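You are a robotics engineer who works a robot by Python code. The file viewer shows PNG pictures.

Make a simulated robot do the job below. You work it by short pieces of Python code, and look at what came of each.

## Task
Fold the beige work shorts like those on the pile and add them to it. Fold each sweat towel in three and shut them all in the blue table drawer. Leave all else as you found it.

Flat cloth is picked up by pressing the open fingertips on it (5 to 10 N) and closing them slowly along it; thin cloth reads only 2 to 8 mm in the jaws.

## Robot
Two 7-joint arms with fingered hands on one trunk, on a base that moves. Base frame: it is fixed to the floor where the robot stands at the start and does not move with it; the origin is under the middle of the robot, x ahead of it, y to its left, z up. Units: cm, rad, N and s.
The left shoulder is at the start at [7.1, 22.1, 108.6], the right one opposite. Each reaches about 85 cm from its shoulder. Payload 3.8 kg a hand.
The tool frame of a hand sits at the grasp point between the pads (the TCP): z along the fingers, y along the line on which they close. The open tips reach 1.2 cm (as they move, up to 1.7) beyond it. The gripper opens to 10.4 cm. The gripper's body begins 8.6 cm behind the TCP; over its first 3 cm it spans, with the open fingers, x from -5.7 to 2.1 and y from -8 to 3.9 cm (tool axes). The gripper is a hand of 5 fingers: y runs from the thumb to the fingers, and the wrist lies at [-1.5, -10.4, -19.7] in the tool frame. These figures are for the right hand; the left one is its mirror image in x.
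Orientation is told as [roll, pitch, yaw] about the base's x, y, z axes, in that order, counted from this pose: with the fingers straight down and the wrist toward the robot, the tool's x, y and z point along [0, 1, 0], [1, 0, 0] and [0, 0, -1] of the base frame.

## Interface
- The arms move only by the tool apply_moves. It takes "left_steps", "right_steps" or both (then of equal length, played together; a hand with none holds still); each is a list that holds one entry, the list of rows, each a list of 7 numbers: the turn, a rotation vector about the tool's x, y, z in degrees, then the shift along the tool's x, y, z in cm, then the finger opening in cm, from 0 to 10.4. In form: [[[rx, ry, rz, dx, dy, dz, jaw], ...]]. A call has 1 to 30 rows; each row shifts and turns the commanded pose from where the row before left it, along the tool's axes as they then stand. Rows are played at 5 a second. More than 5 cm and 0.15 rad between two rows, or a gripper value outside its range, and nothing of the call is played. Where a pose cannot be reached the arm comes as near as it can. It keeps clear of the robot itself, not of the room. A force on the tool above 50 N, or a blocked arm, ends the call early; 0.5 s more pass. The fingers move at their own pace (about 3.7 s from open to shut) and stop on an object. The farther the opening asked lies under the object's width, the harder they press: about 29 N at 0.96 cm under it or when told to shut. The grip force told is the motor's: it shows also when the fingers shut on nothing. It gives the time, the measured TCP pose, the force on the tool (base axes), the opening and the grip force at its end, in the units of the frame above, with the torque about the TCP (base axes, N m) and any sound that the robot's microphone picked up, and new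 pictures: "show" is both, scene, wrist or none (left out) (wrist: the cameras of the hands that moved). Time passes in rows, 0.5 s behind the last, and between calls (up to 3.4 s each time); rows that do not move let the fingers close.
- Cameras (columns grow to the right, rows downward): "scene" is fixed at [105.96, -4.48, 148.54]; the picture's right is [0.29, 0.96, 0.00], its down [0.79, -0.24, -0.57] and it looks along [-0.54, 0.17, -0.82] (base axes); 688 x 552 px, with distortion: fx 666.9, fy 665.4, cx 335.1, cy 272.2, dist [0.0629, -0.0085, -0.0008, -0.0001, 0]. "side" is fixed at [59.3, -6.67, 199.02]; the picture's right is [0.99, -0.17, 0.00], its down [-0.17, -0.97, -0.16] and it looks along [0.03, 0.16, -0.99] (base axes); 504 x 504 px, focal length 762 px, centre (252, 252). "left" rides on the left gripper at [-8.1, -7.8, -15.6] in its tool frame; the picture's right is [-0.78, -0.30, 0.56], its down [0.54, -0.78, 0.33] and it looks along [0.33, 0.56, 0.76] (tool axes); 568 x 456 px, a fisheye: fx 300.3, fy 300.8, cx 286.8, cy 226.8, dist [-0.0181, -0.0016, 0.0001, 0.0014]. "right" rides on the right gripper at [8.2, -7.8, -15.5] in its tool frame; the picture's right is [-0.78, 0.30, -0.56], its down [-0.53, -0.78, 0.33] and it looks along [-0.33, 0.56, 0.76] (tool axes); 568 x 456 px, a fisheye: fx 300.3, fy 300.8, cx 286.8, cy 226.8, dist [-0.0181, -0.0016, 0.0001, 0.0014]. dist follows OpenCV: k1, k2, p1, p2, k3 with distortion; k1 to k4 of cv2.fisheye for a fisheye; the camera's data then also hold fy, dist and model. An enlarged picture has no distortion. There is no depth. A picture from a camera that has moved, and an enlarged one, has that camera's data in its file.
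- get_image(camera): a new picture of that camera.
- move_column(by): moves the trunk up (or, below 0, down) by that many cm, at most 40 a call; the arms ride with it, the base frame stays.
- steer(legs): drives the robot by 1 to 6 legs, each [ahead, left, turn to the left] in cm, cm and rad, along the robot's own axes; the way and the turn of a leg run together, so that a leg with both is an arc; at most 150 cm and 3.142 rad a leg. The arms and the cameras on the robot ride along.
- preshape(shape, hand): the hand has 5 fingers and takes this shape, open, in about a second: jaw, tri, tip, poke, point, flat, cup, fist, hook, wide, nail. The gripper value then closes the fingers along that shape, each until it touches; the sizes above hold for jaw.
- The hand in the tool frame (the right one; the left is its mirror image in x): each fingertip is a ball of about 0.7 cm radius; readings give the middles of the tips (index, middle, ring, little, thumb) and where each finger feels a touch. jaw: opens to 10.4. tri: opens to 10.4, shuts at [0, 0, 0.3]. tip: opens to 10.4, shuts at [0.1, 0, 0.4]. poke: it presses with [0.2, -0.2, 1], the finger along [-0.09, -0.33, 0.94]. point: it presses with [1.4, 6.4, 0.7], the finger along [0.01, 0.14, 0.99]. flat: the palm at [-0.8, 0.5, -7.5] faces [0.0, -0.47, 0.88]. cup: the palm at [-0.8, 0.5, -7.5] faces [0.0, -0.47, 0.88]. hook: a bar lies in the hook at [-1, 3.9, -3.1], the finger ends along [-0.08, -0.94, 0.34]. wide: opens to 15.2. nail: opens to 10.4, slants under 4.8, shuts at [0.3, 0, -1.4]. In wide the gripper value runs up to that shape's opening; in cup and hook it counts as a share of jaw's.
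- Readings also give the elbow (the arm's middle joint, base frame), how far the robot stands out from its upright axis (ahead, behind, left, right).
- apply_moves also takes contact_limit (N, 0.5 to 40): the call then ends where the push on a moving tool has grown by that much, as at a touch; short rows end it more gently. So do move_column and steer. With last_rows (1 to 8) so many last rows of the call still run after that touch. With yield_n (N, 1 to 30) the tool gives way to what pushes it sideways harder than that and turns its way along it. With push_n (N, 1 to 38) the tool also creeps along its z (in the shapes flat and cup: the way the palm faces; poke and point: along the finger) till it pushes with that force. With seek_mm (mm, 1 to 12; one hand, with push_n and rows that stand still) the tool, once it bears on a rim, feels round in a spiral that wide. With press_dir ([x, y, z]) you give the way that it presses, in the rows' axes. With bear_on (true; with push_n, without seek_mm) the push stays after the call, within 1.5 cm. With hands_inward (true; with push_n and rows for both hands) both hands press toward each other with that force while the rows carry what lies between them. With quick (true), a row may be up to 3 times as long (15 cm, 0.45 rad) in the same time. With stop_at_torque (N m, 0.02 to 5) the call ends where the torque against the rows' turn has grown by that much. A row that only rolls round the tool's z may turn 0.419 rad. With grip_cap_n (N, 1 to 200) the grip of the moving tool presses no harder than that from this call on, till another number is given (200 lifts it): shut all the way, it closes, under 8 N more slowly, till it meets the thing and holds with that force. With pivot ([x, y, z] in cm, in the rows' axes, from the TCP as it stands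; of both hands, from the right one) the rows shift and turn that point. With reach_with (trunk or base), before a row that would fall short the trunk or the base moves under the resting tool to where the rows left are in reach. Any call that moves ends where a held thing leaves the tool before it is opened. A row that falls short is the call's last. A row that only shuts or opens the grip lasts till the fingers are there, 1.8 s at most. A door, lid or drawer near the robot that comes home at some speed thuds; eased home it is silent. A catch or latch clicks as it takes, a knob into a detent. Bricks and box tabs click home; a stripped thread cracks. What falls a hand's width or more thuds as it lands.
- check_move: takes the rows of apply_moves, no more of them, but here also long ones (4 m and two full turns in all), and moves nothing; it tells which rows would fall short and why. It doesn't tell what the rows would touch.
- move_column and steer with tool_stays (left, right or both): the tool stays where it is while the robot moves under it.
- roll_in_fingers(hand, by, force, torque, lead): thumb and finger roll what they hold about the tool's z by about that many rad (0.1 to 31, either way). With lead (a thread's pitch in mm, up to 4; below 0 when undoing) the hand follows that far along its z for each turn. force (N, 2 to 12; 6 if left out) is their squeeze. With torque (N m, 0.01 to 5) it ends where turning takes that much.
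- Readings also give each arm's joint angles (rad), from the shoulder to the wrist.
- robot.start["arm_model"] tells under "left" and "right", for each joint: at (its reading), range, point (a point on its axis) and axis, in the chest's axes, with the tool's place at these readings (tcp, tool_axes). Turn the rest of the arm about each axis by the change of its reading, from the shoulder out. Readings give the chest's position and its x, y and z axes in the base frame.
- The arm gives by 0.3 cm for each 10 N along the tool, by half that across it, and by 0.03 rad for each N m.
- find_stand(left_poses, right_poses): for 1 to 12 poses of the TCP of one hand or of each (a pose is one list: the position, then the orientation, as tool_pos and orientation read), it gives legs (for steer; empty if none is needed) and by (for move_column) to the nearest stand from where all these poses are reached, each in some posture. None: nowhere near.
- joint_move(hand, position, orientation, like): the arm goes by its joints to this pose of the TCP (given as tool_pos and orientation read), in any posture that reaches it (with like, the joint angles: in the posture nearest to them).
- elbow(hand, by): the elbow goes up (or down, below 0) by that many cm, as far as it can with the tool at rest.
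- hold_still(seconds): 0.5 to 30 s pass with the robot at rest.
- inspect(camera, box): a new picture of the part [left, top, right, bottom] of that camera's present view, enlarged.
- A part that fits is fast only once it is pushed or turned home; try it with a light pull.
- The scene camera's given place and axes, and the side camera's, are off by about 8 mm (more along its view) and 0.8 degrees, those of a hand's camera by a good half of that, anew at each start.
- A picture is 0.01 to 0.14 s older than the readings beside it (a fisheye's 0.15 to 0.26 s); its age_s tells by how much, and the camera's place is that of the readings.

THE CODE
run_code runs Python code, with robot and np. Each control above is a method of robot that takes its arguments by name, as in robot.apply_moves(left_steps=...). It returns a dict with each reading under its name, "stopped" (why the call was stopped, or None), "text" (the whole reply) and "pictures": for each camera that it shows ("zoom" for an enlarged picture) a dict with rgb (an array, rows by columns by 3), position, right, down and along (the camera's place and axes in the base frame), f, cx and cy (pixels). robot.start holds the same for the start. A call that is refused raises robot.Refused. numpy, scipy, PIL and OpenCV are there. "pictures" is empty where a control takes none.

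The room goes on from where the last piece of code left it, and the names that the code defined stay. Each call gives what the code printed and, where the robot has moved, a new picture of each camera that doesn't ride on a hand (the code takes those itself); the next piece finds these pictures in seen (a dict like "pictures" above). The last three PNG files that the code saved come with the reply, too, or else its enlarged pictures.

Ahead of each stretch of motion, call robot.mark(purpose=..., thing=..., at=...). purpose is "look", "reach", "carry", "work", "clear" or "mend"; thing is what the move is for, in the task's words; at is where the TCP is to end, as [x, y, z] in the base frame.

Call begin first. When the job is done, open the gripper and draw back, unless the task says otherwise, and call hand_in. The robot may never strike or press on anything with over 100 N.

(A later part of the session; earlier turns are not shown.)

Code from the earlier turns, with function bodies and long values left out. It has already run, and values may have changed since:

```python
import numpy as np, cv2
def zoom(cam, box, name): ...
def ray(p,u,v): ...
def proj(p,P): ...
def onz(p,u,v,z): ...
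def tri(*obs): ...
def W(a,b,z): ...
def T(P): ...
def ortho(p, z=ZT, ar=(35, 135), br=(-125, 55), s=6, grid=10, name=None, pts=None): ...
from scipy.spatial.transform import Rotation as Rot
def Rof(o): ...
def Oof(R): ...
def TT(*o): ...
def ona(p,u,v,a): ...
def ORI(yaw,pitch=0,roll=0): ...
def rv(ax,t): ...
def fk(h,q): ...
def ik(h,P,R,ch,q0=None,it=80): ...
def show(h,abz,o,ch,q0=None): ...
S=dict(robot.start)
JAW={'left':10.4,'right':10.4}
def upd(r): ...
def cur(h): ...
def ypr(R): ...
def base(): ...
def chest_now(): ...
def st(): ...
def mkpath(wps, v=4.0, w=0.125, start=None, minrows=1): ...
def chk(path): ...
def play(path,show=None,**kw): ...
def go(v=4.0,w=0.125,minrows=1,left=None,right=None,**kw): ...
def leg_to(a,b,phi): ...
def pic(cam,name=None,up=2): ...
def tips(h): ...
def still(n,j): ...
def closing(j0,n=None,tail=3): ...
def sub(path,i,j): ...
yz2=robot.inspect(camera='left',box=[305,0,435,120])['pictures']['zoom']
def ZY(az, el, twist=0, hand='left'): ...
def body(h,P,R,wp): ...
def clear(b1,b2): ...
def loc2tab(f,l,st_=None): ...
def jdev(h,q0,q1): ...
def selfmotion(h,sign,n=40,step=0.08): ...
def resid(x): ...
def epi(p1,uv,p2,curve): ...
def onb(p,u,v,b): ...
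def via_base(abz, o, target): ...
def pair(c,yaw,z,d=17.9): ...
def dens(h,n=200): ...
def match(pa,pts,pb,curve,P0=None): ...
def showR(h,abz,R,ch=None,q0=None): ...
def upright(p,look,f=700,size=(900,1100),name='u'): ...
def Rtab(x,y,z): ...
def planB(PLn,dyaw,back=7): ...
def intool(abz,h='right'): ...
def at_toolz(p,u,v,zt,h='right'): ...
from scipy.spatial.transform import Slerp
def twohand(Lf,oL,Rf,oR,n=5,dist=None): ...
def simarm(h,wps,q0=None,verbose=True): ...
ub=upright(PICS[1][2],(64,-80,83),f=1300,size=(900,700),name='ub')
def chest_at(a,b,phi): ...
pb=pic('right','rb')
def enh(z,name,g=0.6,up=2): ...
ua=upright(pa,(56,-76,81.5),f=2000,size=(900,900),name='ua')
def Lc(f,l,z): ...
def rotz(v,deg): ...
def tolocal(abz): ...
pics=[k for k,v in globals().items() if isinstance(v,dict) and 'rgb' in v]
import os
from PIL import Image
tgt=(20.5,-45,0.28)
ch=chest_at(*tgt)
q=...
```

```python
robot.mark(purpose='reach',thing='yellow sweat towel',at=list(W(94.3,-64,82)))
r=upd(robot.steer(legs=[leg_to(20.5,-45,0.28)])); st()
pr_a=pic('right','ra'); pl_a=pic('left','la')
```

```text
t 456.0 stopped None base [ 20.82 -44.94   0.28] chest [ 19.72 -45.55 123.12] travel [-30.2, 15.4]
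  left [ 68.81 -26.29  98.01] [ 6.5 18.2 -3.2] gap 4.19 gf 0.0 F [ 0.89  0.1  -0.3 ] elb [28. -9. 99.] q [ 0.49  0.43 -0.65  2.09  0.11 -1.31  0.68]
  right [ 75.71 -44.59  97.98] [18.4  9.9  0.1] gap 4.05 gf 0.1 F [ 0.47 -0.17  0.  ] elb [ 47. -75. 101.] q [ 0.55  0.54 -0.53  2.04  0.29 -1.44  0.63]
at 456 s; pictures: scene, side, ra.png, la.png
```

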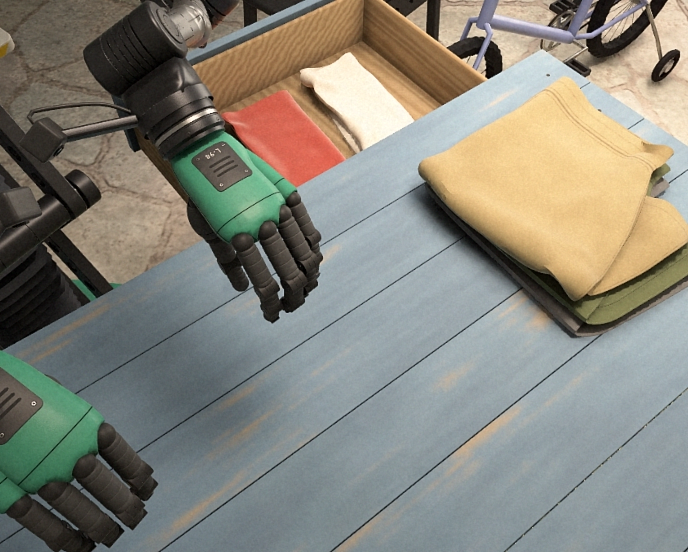

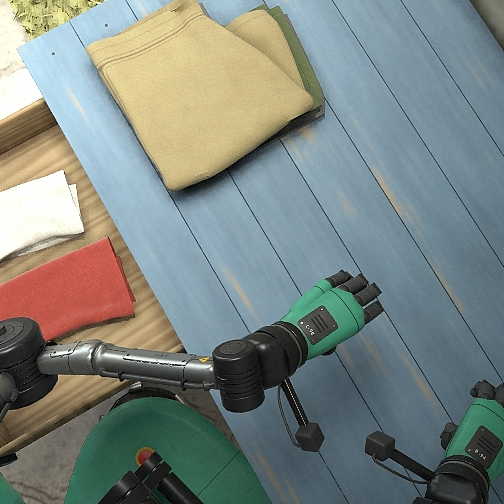

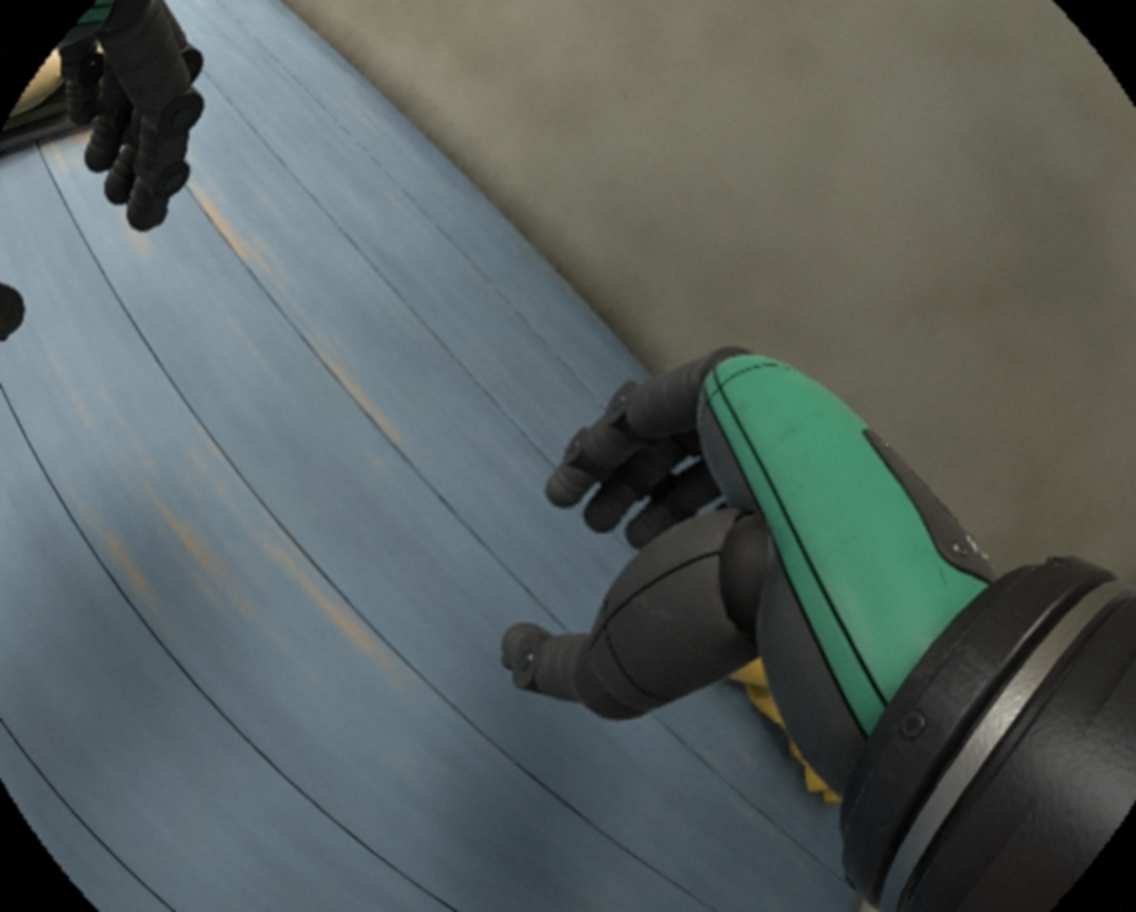

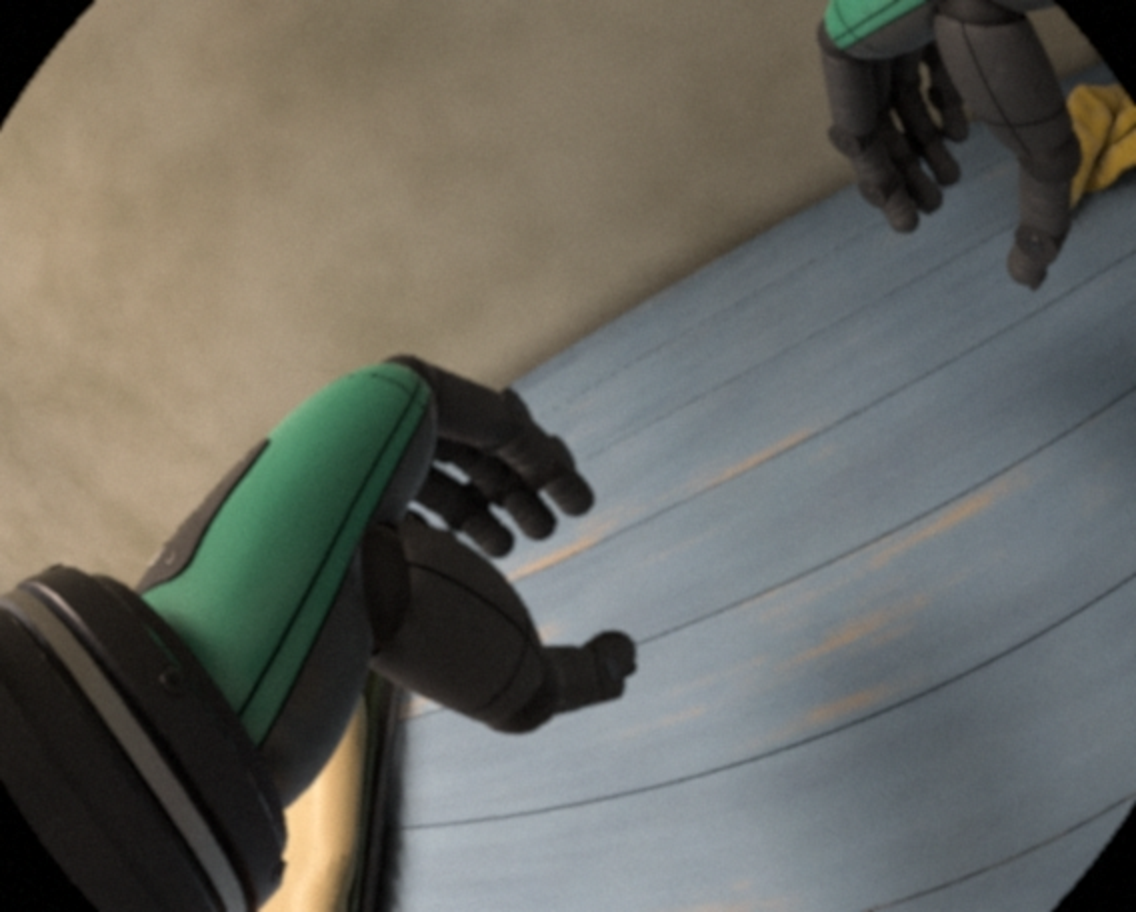

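```python
path=mkpath({'right':[((84,-56,95.5),(19,11,0),3.9),((90,-62.5,89.5),(20,12,0),3.6)]},v=4.0)
print(chk(path))
r=play(path); st()
pr_b=pic('right','rb'); pl_b=pic('left')
uv=proj(pr_b,W(95,-65,81.5)); print(uv)
zr=zoom('right',[int(uv[0]-70),int(uv[1]-70),int(uv[0]+70),int(uv[1]+70)],'zr_'); enh(zr,'zr',0.7,2)
uv=proj(pl_b,W(95,-65,81.5)); print(uv)
u0=int(min(uv[0]-45,567-90)); zl=zoom('left',[u0,int(uv[1]-55),u0+90,int(uv[1]+35)],'zl_'); enh(zl,'zl',0.7,2)
os.remove('zr_.png'); os.remove('zl_.png')
```

```text
(7, 'every row is in reach\nright fingertips at the last pose, as now bent (base frame): [[107.8, -25.2, 89.7], [108.9, -26.5, 89.7], [110.0, -27.8, 90.1], [110.9, -29.0, 91.3], [103.9, -29.2, 88.6]]')
t 457.9 stopped None base [ 20.83 -44.95   0.28] chest [ 19.69 -45.52 123.12] travel [-30.2, 15.4]
  left [ 68.78 -26.23  98.02] [ 6.5 18.2 -3.2] gap 4.19 gf 0.0 F [ 1.1  -0.19 -0.4 ] elb [28. -9. 99.] q [ 0.49  0.43 -0.65  2.09  0.11 -1.31  0.68]
  right [ 90.02 -62.5   89.49] [19.9 12.2  0. ] gap 3.59 gf 0.1 F [ 0.56 -0.21 -0.1 ] elb [ 46. -80. 104.] q [ 0.51  0.73 -0.31  1.45  0.71 -0.86  0.1 ]
[276.74037502 299.80466623]
[534.39554043  94.16834517]
at 458 s; pictures: scene, side, rb.png, zr.png, zl.png
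```

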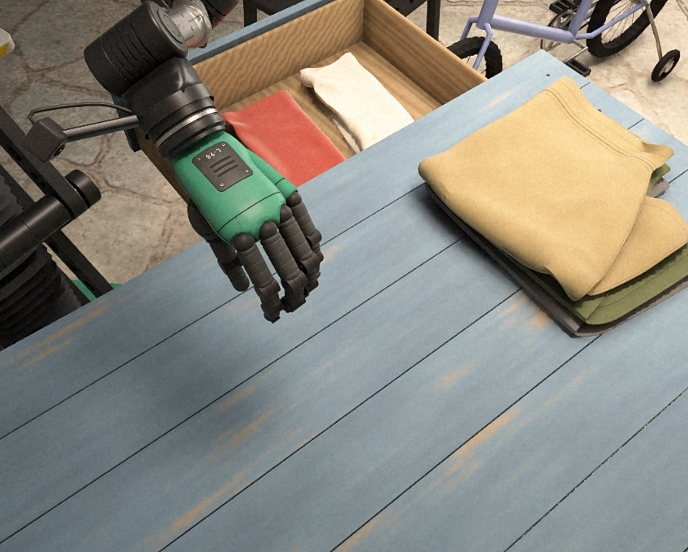

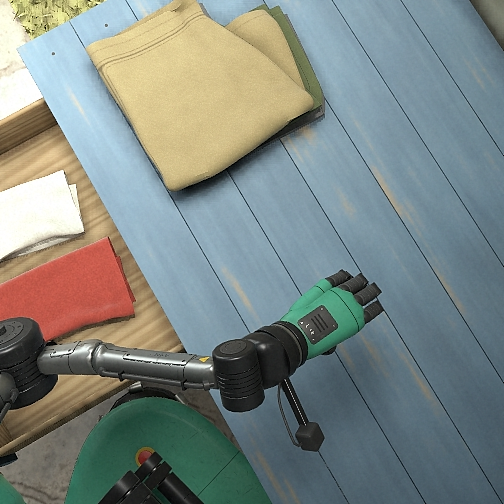

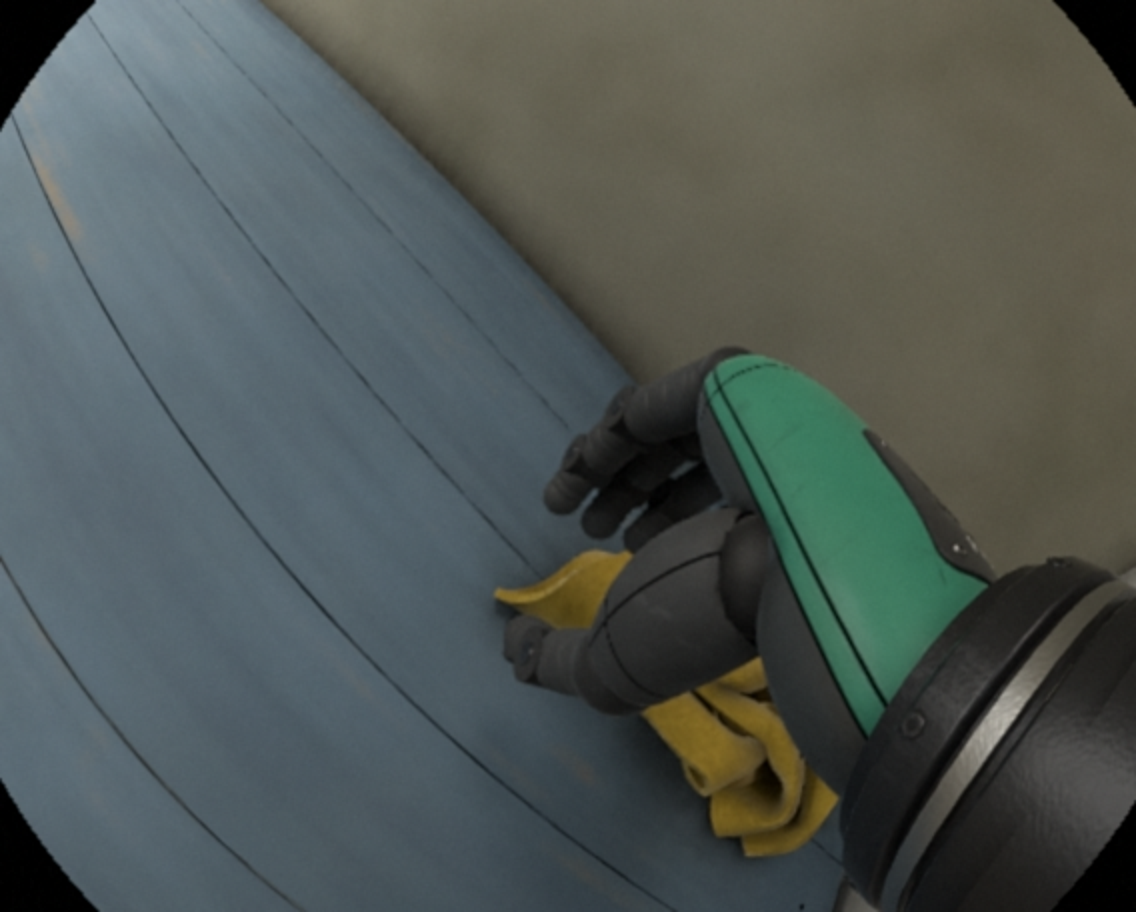

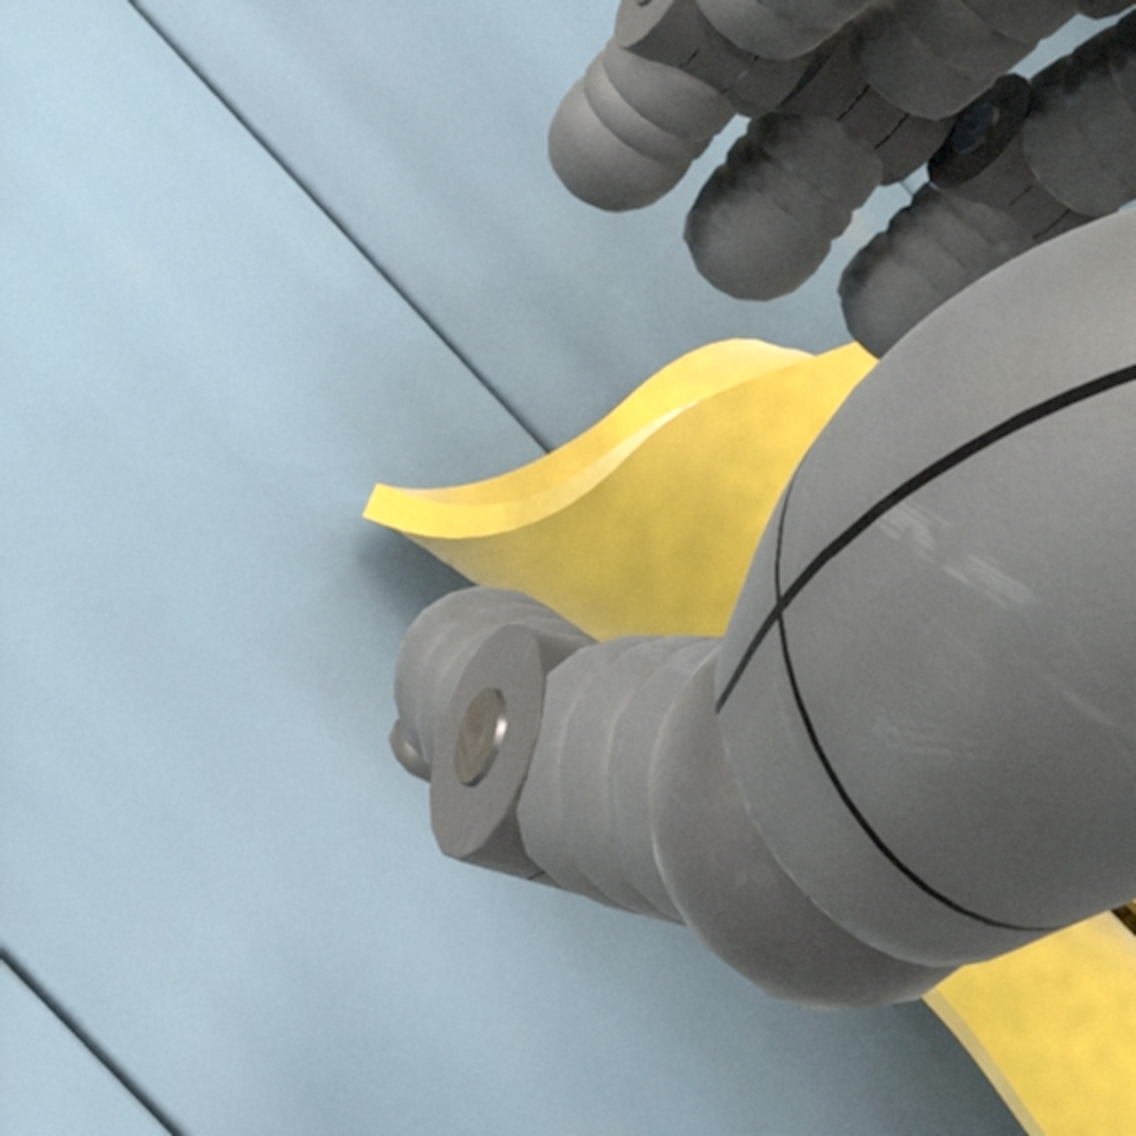

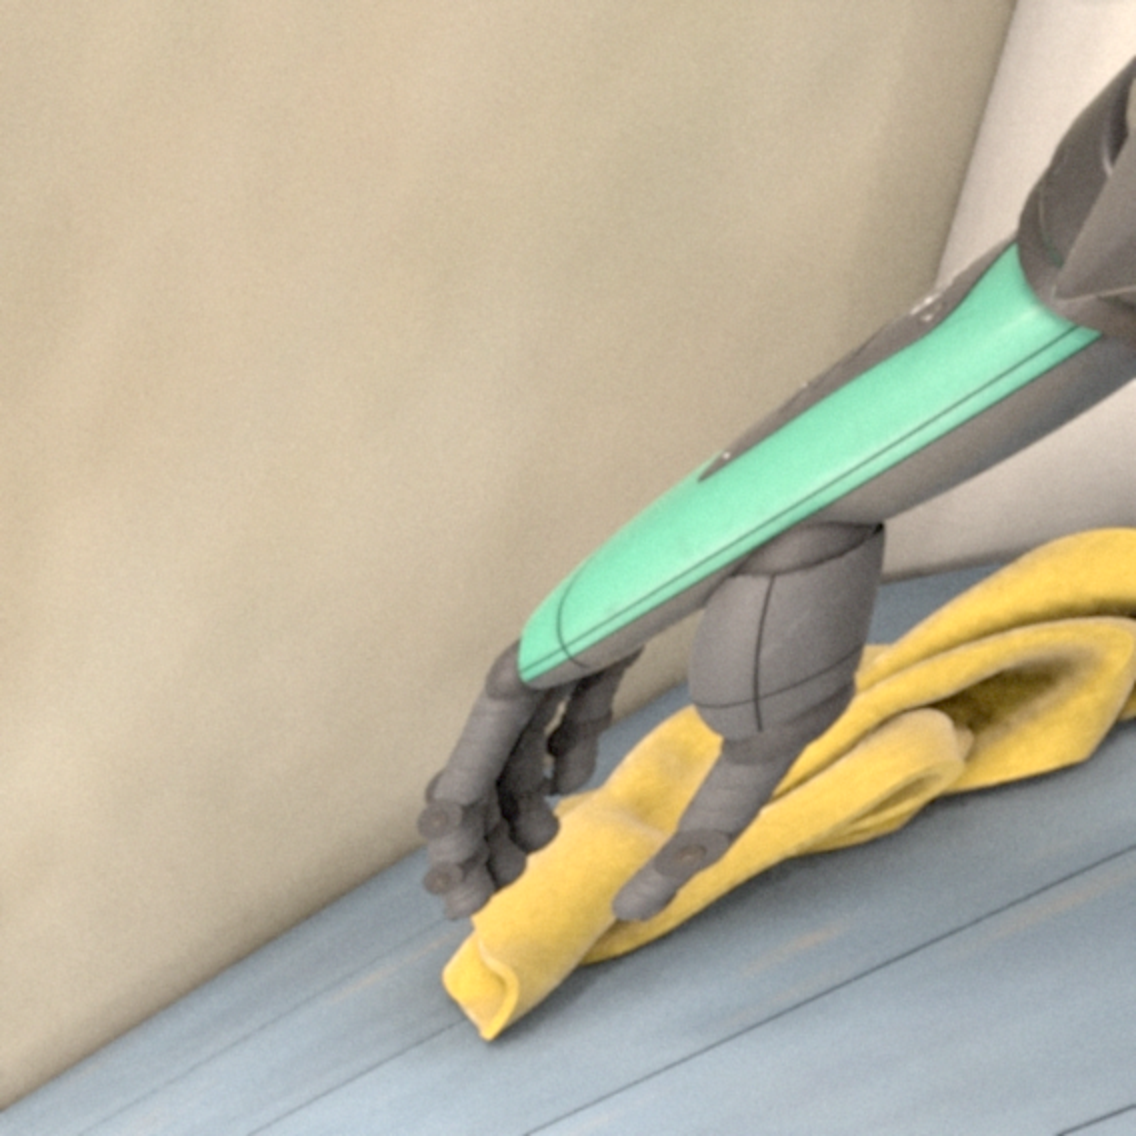

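```python
print(TT((zr,372/2,500/2),(zl,490/2,1037/2)))
print(TT((zr,372/2,500/2),(yz2,495/2,1052/2)))
for z_ in(80.3,80.8,81.3,82): print(z_,T(onz(zr,186,250,z_)).round(2),T(onz(zl,245,518.5,z_)).round(2),T(onz(yz2,247.5,526,z_)).round(2))
# raised edge
try:
    print(match(zr,[(440/2,521/2),(510/2,516/2),(580/2,480/2),(640/2,438/2),(700/2,402/2),(800/2,358/2)],yz2,[(495/2,1052/2),(493/2,1000/2),(482/2,960/2),(455/2,925/2),(420/2,915/2),(370/2,910/2),(300/2,865/2),(215/2,800/2)]))
except Exception as e: print(e)
try:
    print(match(zr,[(460/2,488/2),(550/2,455/2),(620/2,405/2),(680/2,358/2),(740/2,340/2)],yz2,[(480/2,1052/2),(420/2,1030/2),(350/2,1000/2),(300/2,975/2),(275/2,940/2),(272/2,850/2)]))
except Exception as e: print(e)
```

```text
(array([ 95.04, -63.15,  78.76]), [0.13, 0.13])
(array([ 94.12, -63.  ,  79.63]), [0.11, 0.11])
80.3 [ 93.77 -62.9   80.3 ] [ 93.39 -61.78  80.3 ] [ 93.56 -62.44  80.3 ]
80.8 [ 93.4 -62.8  80.8] [ 92.8  -61.34  80.8 ] [ 93.23 -62.07  80.8 ]
81.3 [ 93.03 -62.7   81.3 ] [ 92.21 -60.9   81.3 ] [ 92.91 -61.71  81.3 ]
82 [ 92.51 -62.57  82.  ] [ 91.39 -60.28  82.  ] [ 92.45 -61.19  82.  ]
unsupported operand type(s) for -: 'float' and 'NoneType'
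unsupported operand type(s) for -: 'float' and 'NoneType'
at 458 s; pictures: none, as the robot has not moved
```

```python
P0=np.array([93.6,-62.8,80.4])
match(zr,[np.array(p)/2 for p in [(440,521),(510,516),(580,480),(640,438),(700,402),(800,358)]],yz2,np.array([(495,1052),(493,1000),(482,960),(455,925),(420,915),(370,910),(300,865),(215,800)])/2,P0)
print()
match(zr,[np.array(p)/2 for p in [(460,488),(550,455),(620,405),(680,358),(740,340)]],yz2,np.array([(480,1052),(420,1030),(350,1000),(300,975),(275,940),(272,850)])/2,P0)
print()
match(zr,[np.array(p)/2 for p in [(430,553),(480,583),(590,638)]],yz2,np.array([(505,1052),(510,980),(514,900),(512,830),(500,720),(490,620)])/2,P0)
```

```text
[440. 521.] [([491.0, 992.0], [94.1, -63.7, 80.6], 1.0)]
[510. 516.] [([474.0, 950.0], [94.4, -64.2, 81.2], 1.8)]
[580. 480.] [([439.0, 920.0], [95.2, -64.5, 81.8], 2.7)]
[640. 438.] [([392.0, 912.0], [96.5, -64.9, 81.8], 3.8)]
[700. 402.] [([350.0, 897.0], [97.6, -65.3, 81.9], 4.9)]
[800. 358.] [([294.0, 861.0], [99.2, -66.0, 82.3], 6.7)]

[460. 488.] [([438.0, 1037.0], [96.2, -64.1, 78.6], 3.4)]
[550. 455.] [([386.0, 1015.0], [98.0, -64.9, 78.4], 5.3)]
[620. 405.] [([338.0, 994.0], [99.3, -65.2, 78.8], 6.4)]
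[680. 358.] [([296.0, 969.0], [100.2, -65.4, 79.6], 7.1)]
[740. 340.] [([275.0, 933.0], [100.5, -65.7, 80.4], 7.5)]

[430. 553.] [([509.0, 989.0], [93.8, -63.9, 80.4], 1.1)]
[480. 583.] [([511.0, 961.0], [94.1, -64.7, 80.3], 2.0)]
[590. 638.] [([514.0, 891.0], [94.6, -66.2, 80.5], 3.6)]
at 458 s; pictures: none, as the robot has not moved
```

```python
robot.mark(purpose='reach',thing='yellow sweat towel',at=list(W(95.0,-65.8,81.3)))
path=mkpath({'right':[((94.3,-65.3,85.5),(20,9,0),3.6),((95.0,-65.8,82.2),(20,8,0),3.6)]},v=[3.0,1.5])
print(chk(path))
r=play(path,contact_limit=10); st()
rows=[[0,0,0,0,0,0.3,3.6],[0,0,0,0,0,0.3,3.6]]+still(2,3.6)+closing(3.6,n=9,tail=4)
r=upd(robot.apply_moves(right_steps=[rows],push_n=5,grip_cap_n=16)); JAW['right']=0; st(); print(tips('right'), r.get('right_touch'))
zr=zoom('right',[215,215,345,345],'zr_'); enh(zr,'zr',0.9,2)
pl_b=pic('left'); uv=proj(pl_b,W(95,-65,81.5))
u0=int(min(uv[0]-30,567-60)); zl=zoom('left',[u0,int(uv[1]-35),u0+60,int(uv[1]+25)],'zl_'); enh(zl,'zl',0.9,2)
os.remove('zr_.png'); os.remove('zl_.png')
```

```text
(5, 'every row is in reach\nright fingertips at the last pose, as now bent (base frame): [[113.4, -26.7, 82.2], [114.5, -28.0, 82.2], [115.6, -29.3, 82.6], [116.6, -30.4, 83.8], [109.9, -30.5, 81.6]]')
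t 462.9 stopped None base [ 20.82 -44.94   0.28] chest [ 19.71 -45.52 123.12] travel [-30.2, 15.4]
  left [ 68.78 -26.23  98.  ] [ 6.5 18.2 -3.2] gap 4.19 gf 0.1 F [ 1.01 -0.16 -0.4 ] elb [28. -9. 99.] q [ 0.49  0.43 -0.65  2.09  0.11 -1.31  0.68]
  right [ 94.92 -65.86  82.19] [20.2  7.7 -0. ] gap 3.59 gf 0.0 F [0.44 0.05 0.9 ] elb [ 51. -75. 105.] q [ 0.75  0.58 -0.38  0.88  0.88 -0.73 -0.28]
t 467.0 stopped None base [ 20.83 -44.95   0.28] chest [ 19.63 -45.52 123.11] travel [-30.2, 15.4]
  left [ 68.7  -26.19  98.04] [ 6.6 18.2 -3.2] gap 4.19 gf 0.0 F [ 1.29 -0.26 -0.3 ] elb [28. -9. 99.] q [ 0.49  0.43 -0.65  2.09  0.11 -1.31  0.68]
  right [ 95.23 -65.78  81.75] [20.3  8.1 -0.2] gap 0.86 gf 15.8 F [1.98 0.44 4.9 ] elb [ 51. -75. 105.] q [ 0.76  0.56 -0.39  0.85  0.89 -0.71 -0.3 ]
[array([ 96.28, -64.76,  81.51]), array([ 96.75, -66.4 ,  81.7 ]), array([ 97.3 , -67.88,  81.99]), array([ 97.33, -69.55,  83.09]), array([ 94.88, -65.91,  81.69])] None
at 467 s; pictures: scene, side, zr.png, zl.png
```

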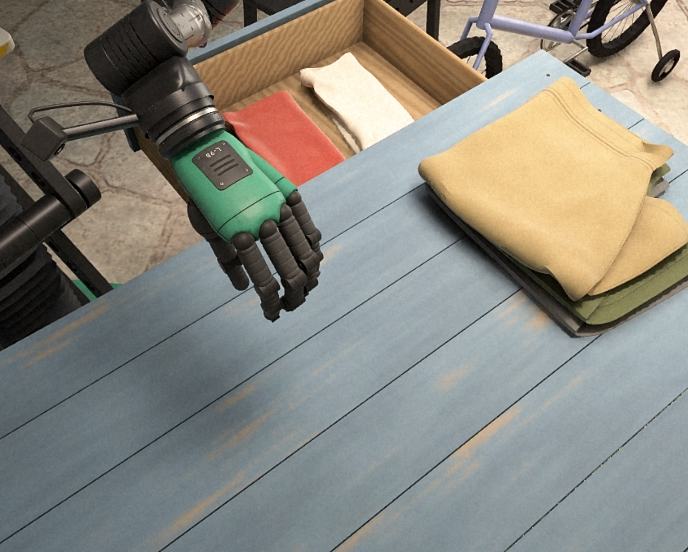

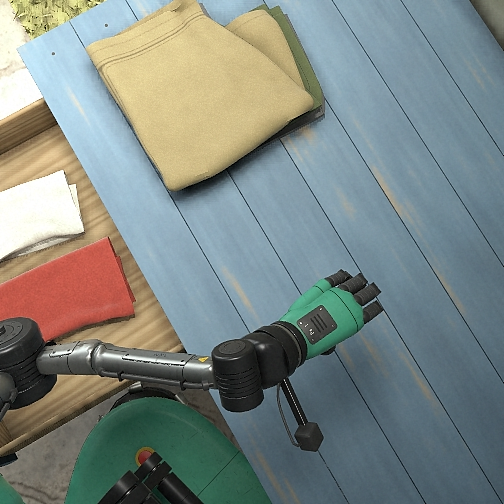

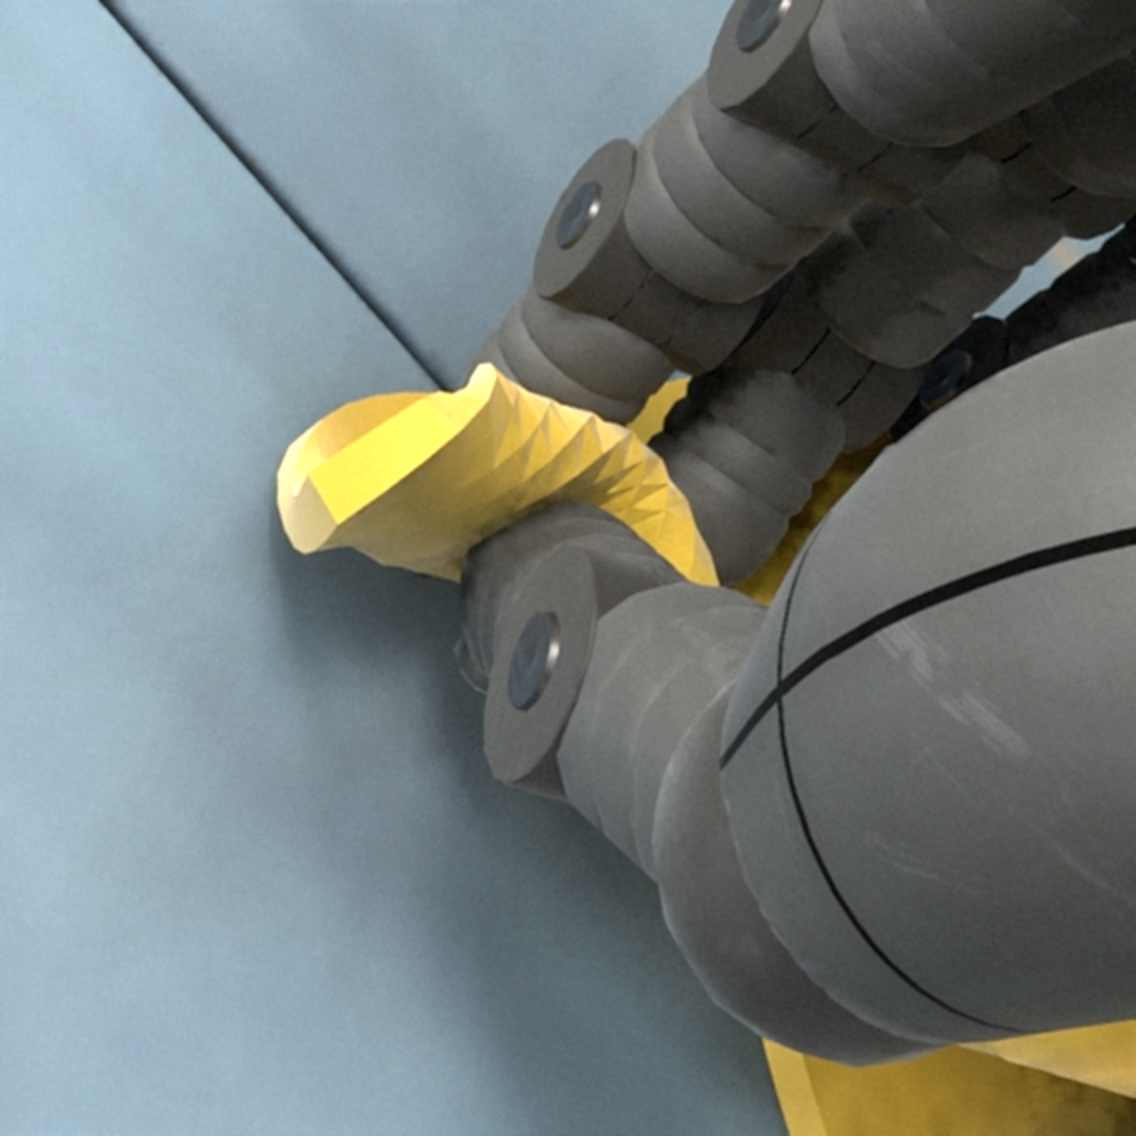

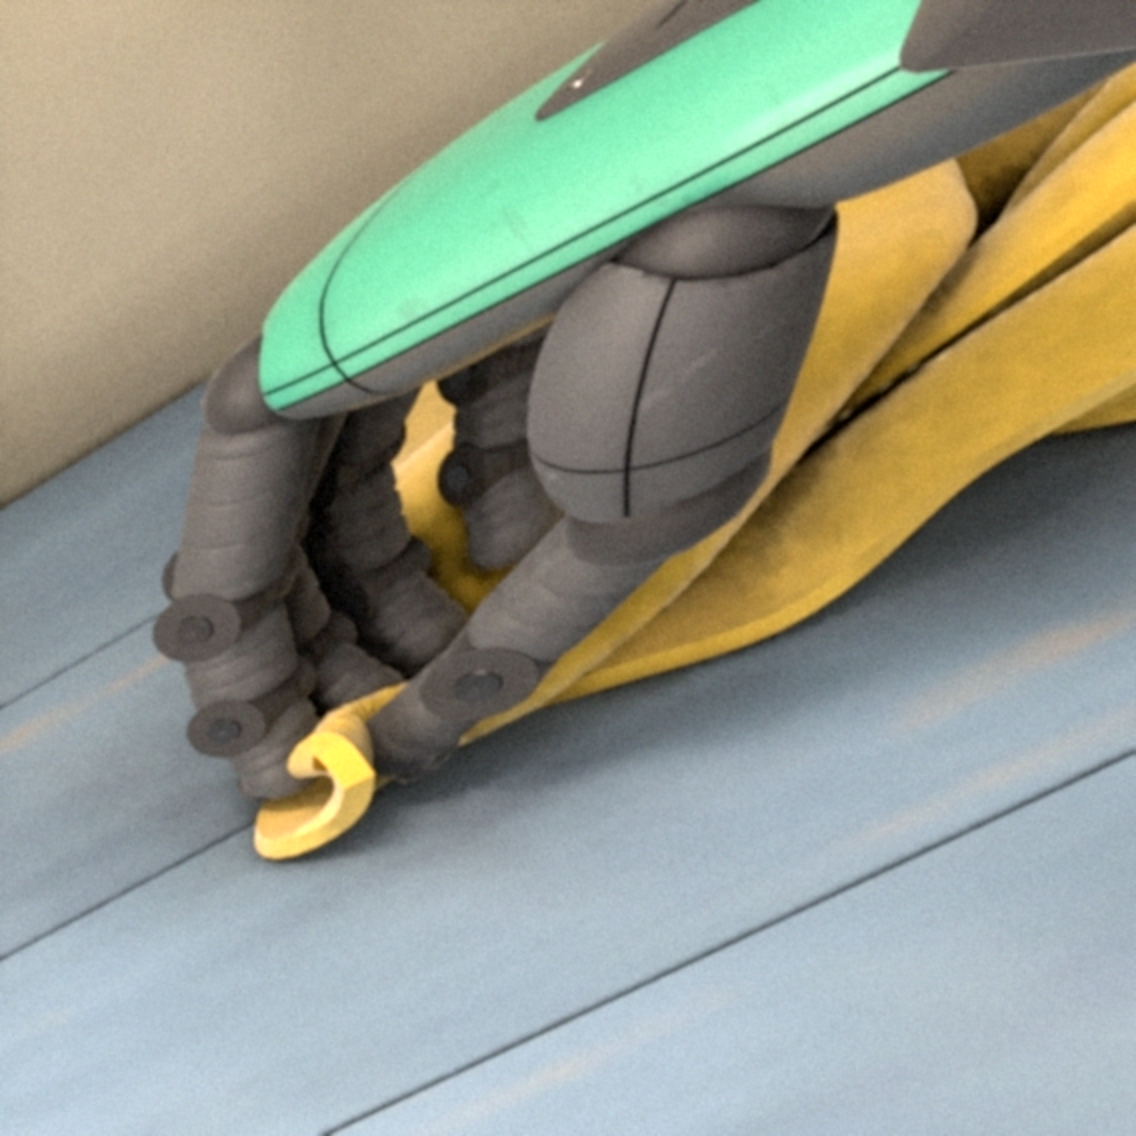

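```python
hd=np.degrees(base()[2])
robot.mark(purpose='carry',thing='yellow sweat towel',at=list(W(*Lc(66,-5,136))))
wr=[((94.6,-65.6,87),(20,11,0),0),((92,-62,102),(20,24,0),0),((88,-50,122),(18,42,0),0),(Lc(66,-5,136),(hd,52,0),0)]
RL0=cur('left')[1]; RL1=ZY(hd-40,-5,0,'left'); sl=Slerp([0,1],Rot.from_matrix([RL0,RL1]))
L0=T(cur('left')[0]); L1=np.array(Lc(54,16,116))
wl=[(tuple(L0+(L1-L0)*s),sl(s).as_matrix(),4.2+(3.2-4.2)*s) for s in(0.15,0.42,0.74,1)]
path=mkpath({'left':wl,'right':wr},v=[2.0,3.5,3.5,3.5])
print(chk(path))
simarm('right',wr); simarm('left',wl)
```

```text
(21, 'every row is in reach\nleft fingertips at the last pose, as now bent (base frame): [[70.1, 12.6, 116.5], [69.9, 12.6, 114.8], [69.4, 12.6, 113.2], [68.1, 12.9, 111.8], [69.5, 7.0, 115.9]]\nright fingertips at the last pose, as now bent (base frame): [[92.3, 1.1, 136.5], [93.1, -0.3, 136.5], [93.8, -1.8, 136.8], [93.9, -3.7, 137.2], [91.5, -0.1, 135.4]]')
right [ 94.6 -65.6  87. ] err 0.03 [ 0.69  0.66 -0.36  1.1   0.85 -0.78 -0.15] elbow [ 49.6 -77.8 105.2] wrist [ 81.9 -71.8 104.4]
right [ 92 -62 102] err 0.01 [ 0.57  0.8  -0.23  1.61  0.73 -0.88  0.16] elbow [ 47.2 -81.9 106. ] wrist [ 76.  -69.4 115.8]
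right [ 88 -50 122] err 0.00 [ 0.84  0.61 -0.32  1.92  0.35 -1.13  0.48] elbow [ 52.2 -76.  107.5] wrist [ 68.5 -57.9 129.7]
right [ 85.7 -31.7 136. ] err 0.02 [ 1.31  0.15 -0.62  1.6  -0.06 -1.27  0.65] elbow [ 57.5 -60.6 116. ] wrist [ 65.  -39.2 139.9]
left [ 68.7 -24.5 100.7] err 0.00 [ 0.4   0.45 -0.52  2.16  0.15 -1.22  0.81] elbow [25.3 -9.1 98.4] wrist [ 50.9 -22.5 114.2]
left [ 68.6 -21.4 105.6] err 0.00 [ 0.25  0.41 -0.3   2.25  0.17 -1.07  1.04] elbow [ 22.1 -10.6  96.8] wrist [ 48.4 -18.5 114.8]
left [ 68.5 -17.8 111.3] err 0.01 [ 0.15  0.23 -0.12  2.3   0.12 -0.95  1.3 ] elbow [ 20.8 -15.7  94.7] wrist [ 46.5 -16.3 115.3]
left [ 68.4 -14.8 116. ] err 0.00 [ 0.14  0.   -0.04  2.33  0.01 -0.9   1.51] elbow [ 22.5 -21.9  94. ] wrist [ 46.1 -16.2 116.2]
at 467 s; pictures: scene, side
```

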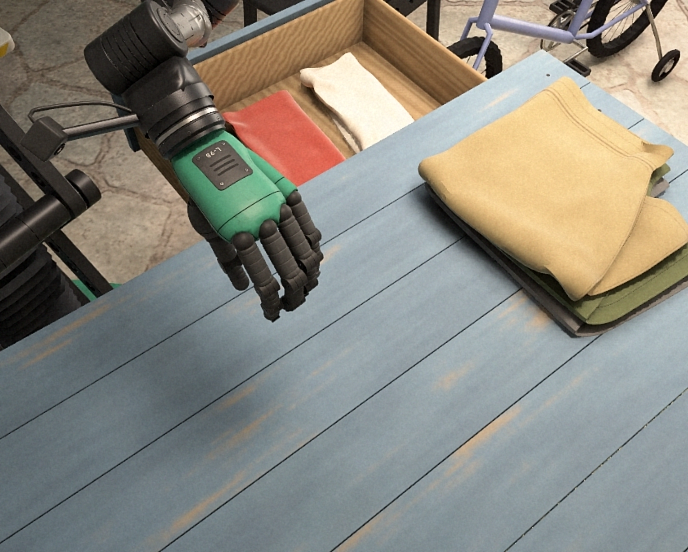

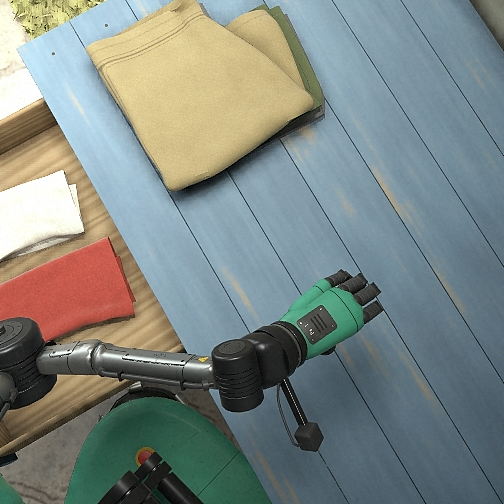

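```python
r=play(path); st()
pl=pic('left'); pr=pic('right','rb')
ul=upright(pl,(85,-32,114),f=800,size=(900,1300),name='ul')
```

```text
t 471.9 stopped None base [ 20.82 -44.94   0.28] chest [ 19.71 -45.57 123.12] travel [-30.2, 15.4]
  left [ 68.43 -14.83 115.95] [ 65.9   0.1 -85. ] gap 3.24 gf 0.0 F [ 1.37 -0.61 -0.5 ] elb [ 21. -16.  95.] q [ 0.15  0.2  -0.1   2.33 -0.03 -0.9   1.74]
  right [ 86.02 -31.88 135.71] [15.3 51.8  0.5] gap 0.84 gf 16.4 F [ 0.56 -0.21 -0.7 ] elb [ 58. -62. 117.] q [ 1.35  0.2  -0.68  1.6  -0.02 -1.26  0.71]
at 472 s; pictures: scene, side, rb.png, ul.png
```

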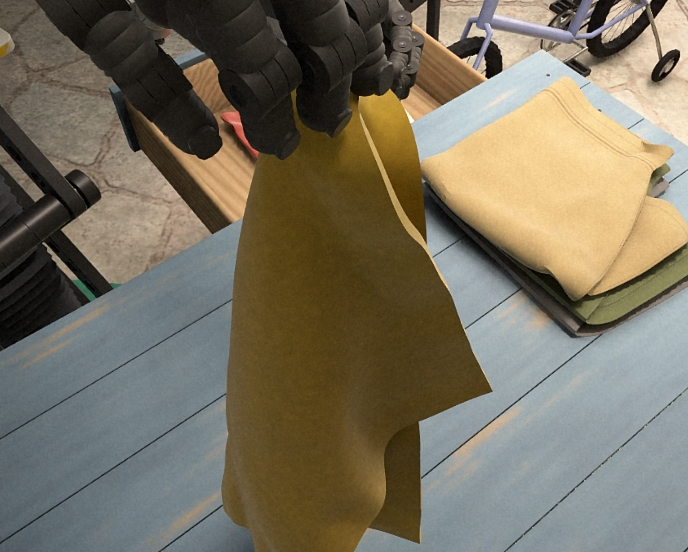

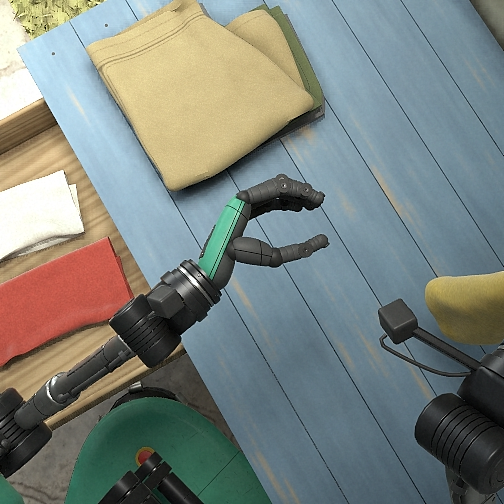

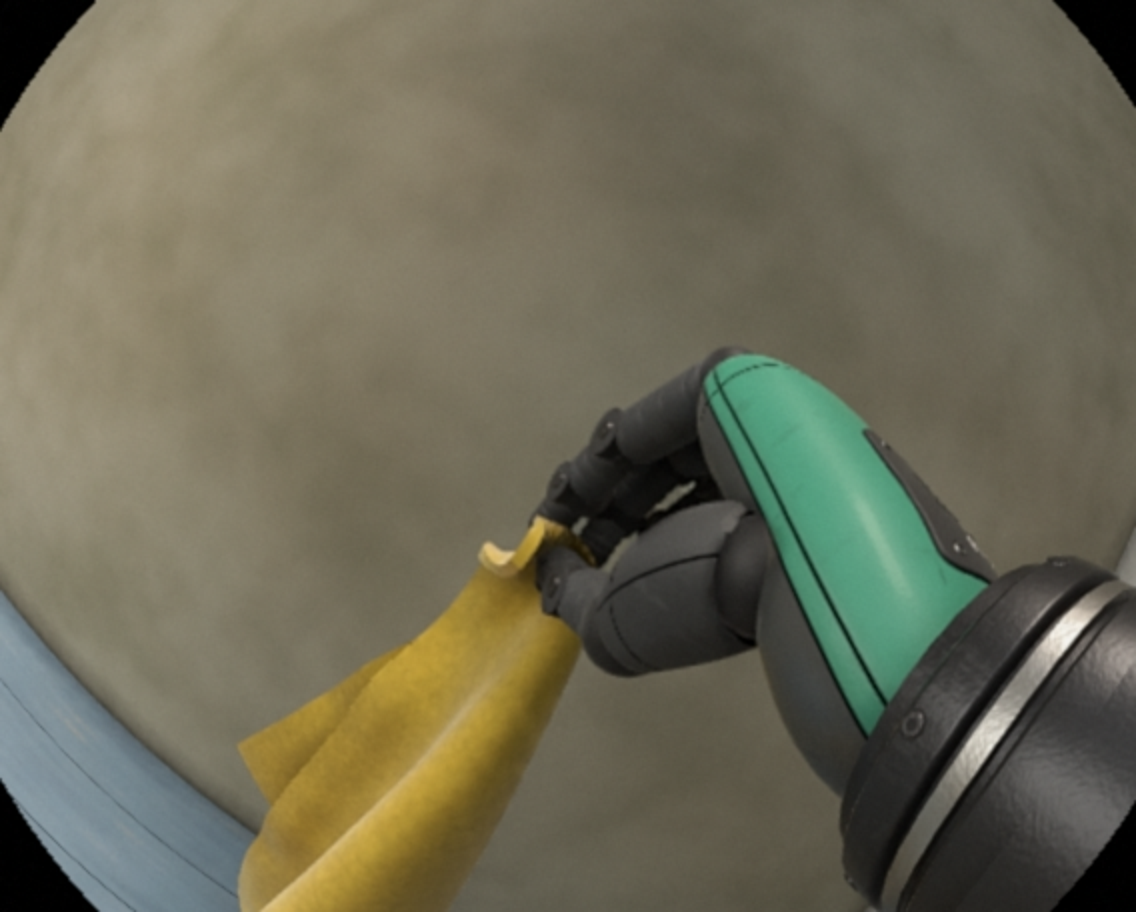

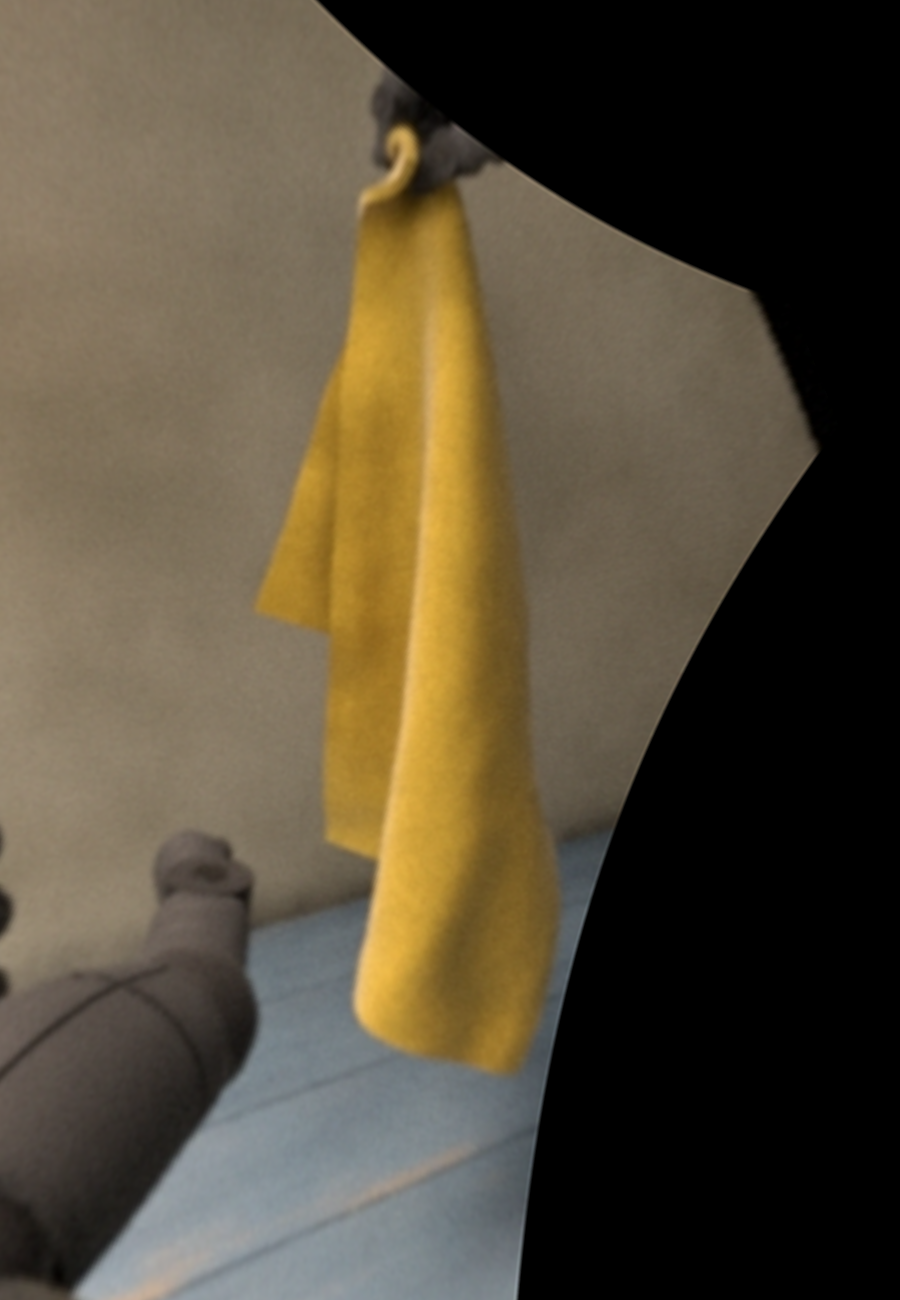

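```python
pc=pic('scene')
print('B',TT((pc,492,392),(ul,257,610)),TT((pc,492,392),(pr,238/2,747/2)),TT((pc,492,392),(ul,257,610),(pr,238/2,747/2)))
print('D',TT((pc,421,543),(ul,326,839)))
P0=T(cur('right')[0])
print('short edge'); match(pc,np.array([(470,343),(450,296),(432,255),(405,212),(380,160),(362,115)],float),ul,np.array([(257,610),(300,480),(345,350),(352,280),(360,205)],float),P0)
print('long edge from B'); match(pc,np.array([(460,403),(425,419)],float),ul,np.array([(257,610),(330,633),(400,655)],float),P0)
uv=proj(pl,cur('right')[0]); print(uv)
z1=zoom('scene',[230,0,470,240],'z1')
u0=int(np.clip(uv[0]-40,0,487)); v0=int(np.clip(uv[1]-20,0,375))
z2=zoom('left',[u0,v0,u0+80,v0+80],'z2')
z3=zoom('right',[190,235,320,365],'z3')
enh(z1,'z1',0.6,1.6);enh(z2,'z2',0.8,2);enh(z3,'z3',0.9,2)
```

```text
B (array([ 91.11, -24.62, 115.26]), [0.46, 0.46]) (array([ 91.25, -25.04, 116.1 ]), [0.44, 0.44]) (array([ 91.4 , -24.68, 115.56]), [0.64, 0.46, 0.48])
D (array([ 93.2 , -28.75, 100.04]), [1.01, 1.01])
short edge
[940. 686.] []
[900. 592.] [([514.0, 1220.0], [85.8, -23.3, 116.7], 20.9)]
[864. 510.] [([514.0, 1220.0], [83.3, -22.6, 117.4], 20.7)]
[810. 424.] [([514.0, 1220.0], [80.3, -22.1, 118.1], 20.9)]
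[760. 320.] [([514.0, 1220.0], [76.8, -21.3, 119.0], 21.8)]
[724. 230.] [([515.0, 1216.0], [73.8, -20.5, 119.9], 23.0), ([529.0, 1176.0], [74.2, -20.8, 120.4], 22.3), ([543.0, 1132.0], [74.7, -21.2, 120.9], 21.5), ([556.0, 1092.0], [75.1, -21.6, 121.4], 20.8), ([570.0, 1052.0], [75.5, -21.9, 121.9], 20.0)]
long edge from B
[920. 806.] [([619.0, 1253.0], [90.3, -26.6, 114.5], 22.3)]
[850. 838.] [([698.0, 1278.0], [89.6, -28.5, 113.8], 22.5)]
[560.48557981 274.5736801 ]
Traceback (most recent call last):
  File "code189", line 12, in <module>
    enh(z1,'z1',0.6,1.6);enh(z2,'z2',0.8,2);enh(z3,'z3',0.9,2)
    ~~~^^^^^^^^^^^^^^^^^
  File "code141", line 4, in enh
    I=Image.fromarray((im*255).astype(np.uint8)); I.resize((I.width*up,I.height*up),Image.BICUBIC).save(name+'.png')
                                                  ~~~~~~~~^^^^^^^^^^^^^^^^^^^^^^^^^^^^^^^^^^^^^^^^
TypeError: 'float' object cannot be interpreted as an integer
at 476 s; pictures: z1.png, z2.png, z3.png
```

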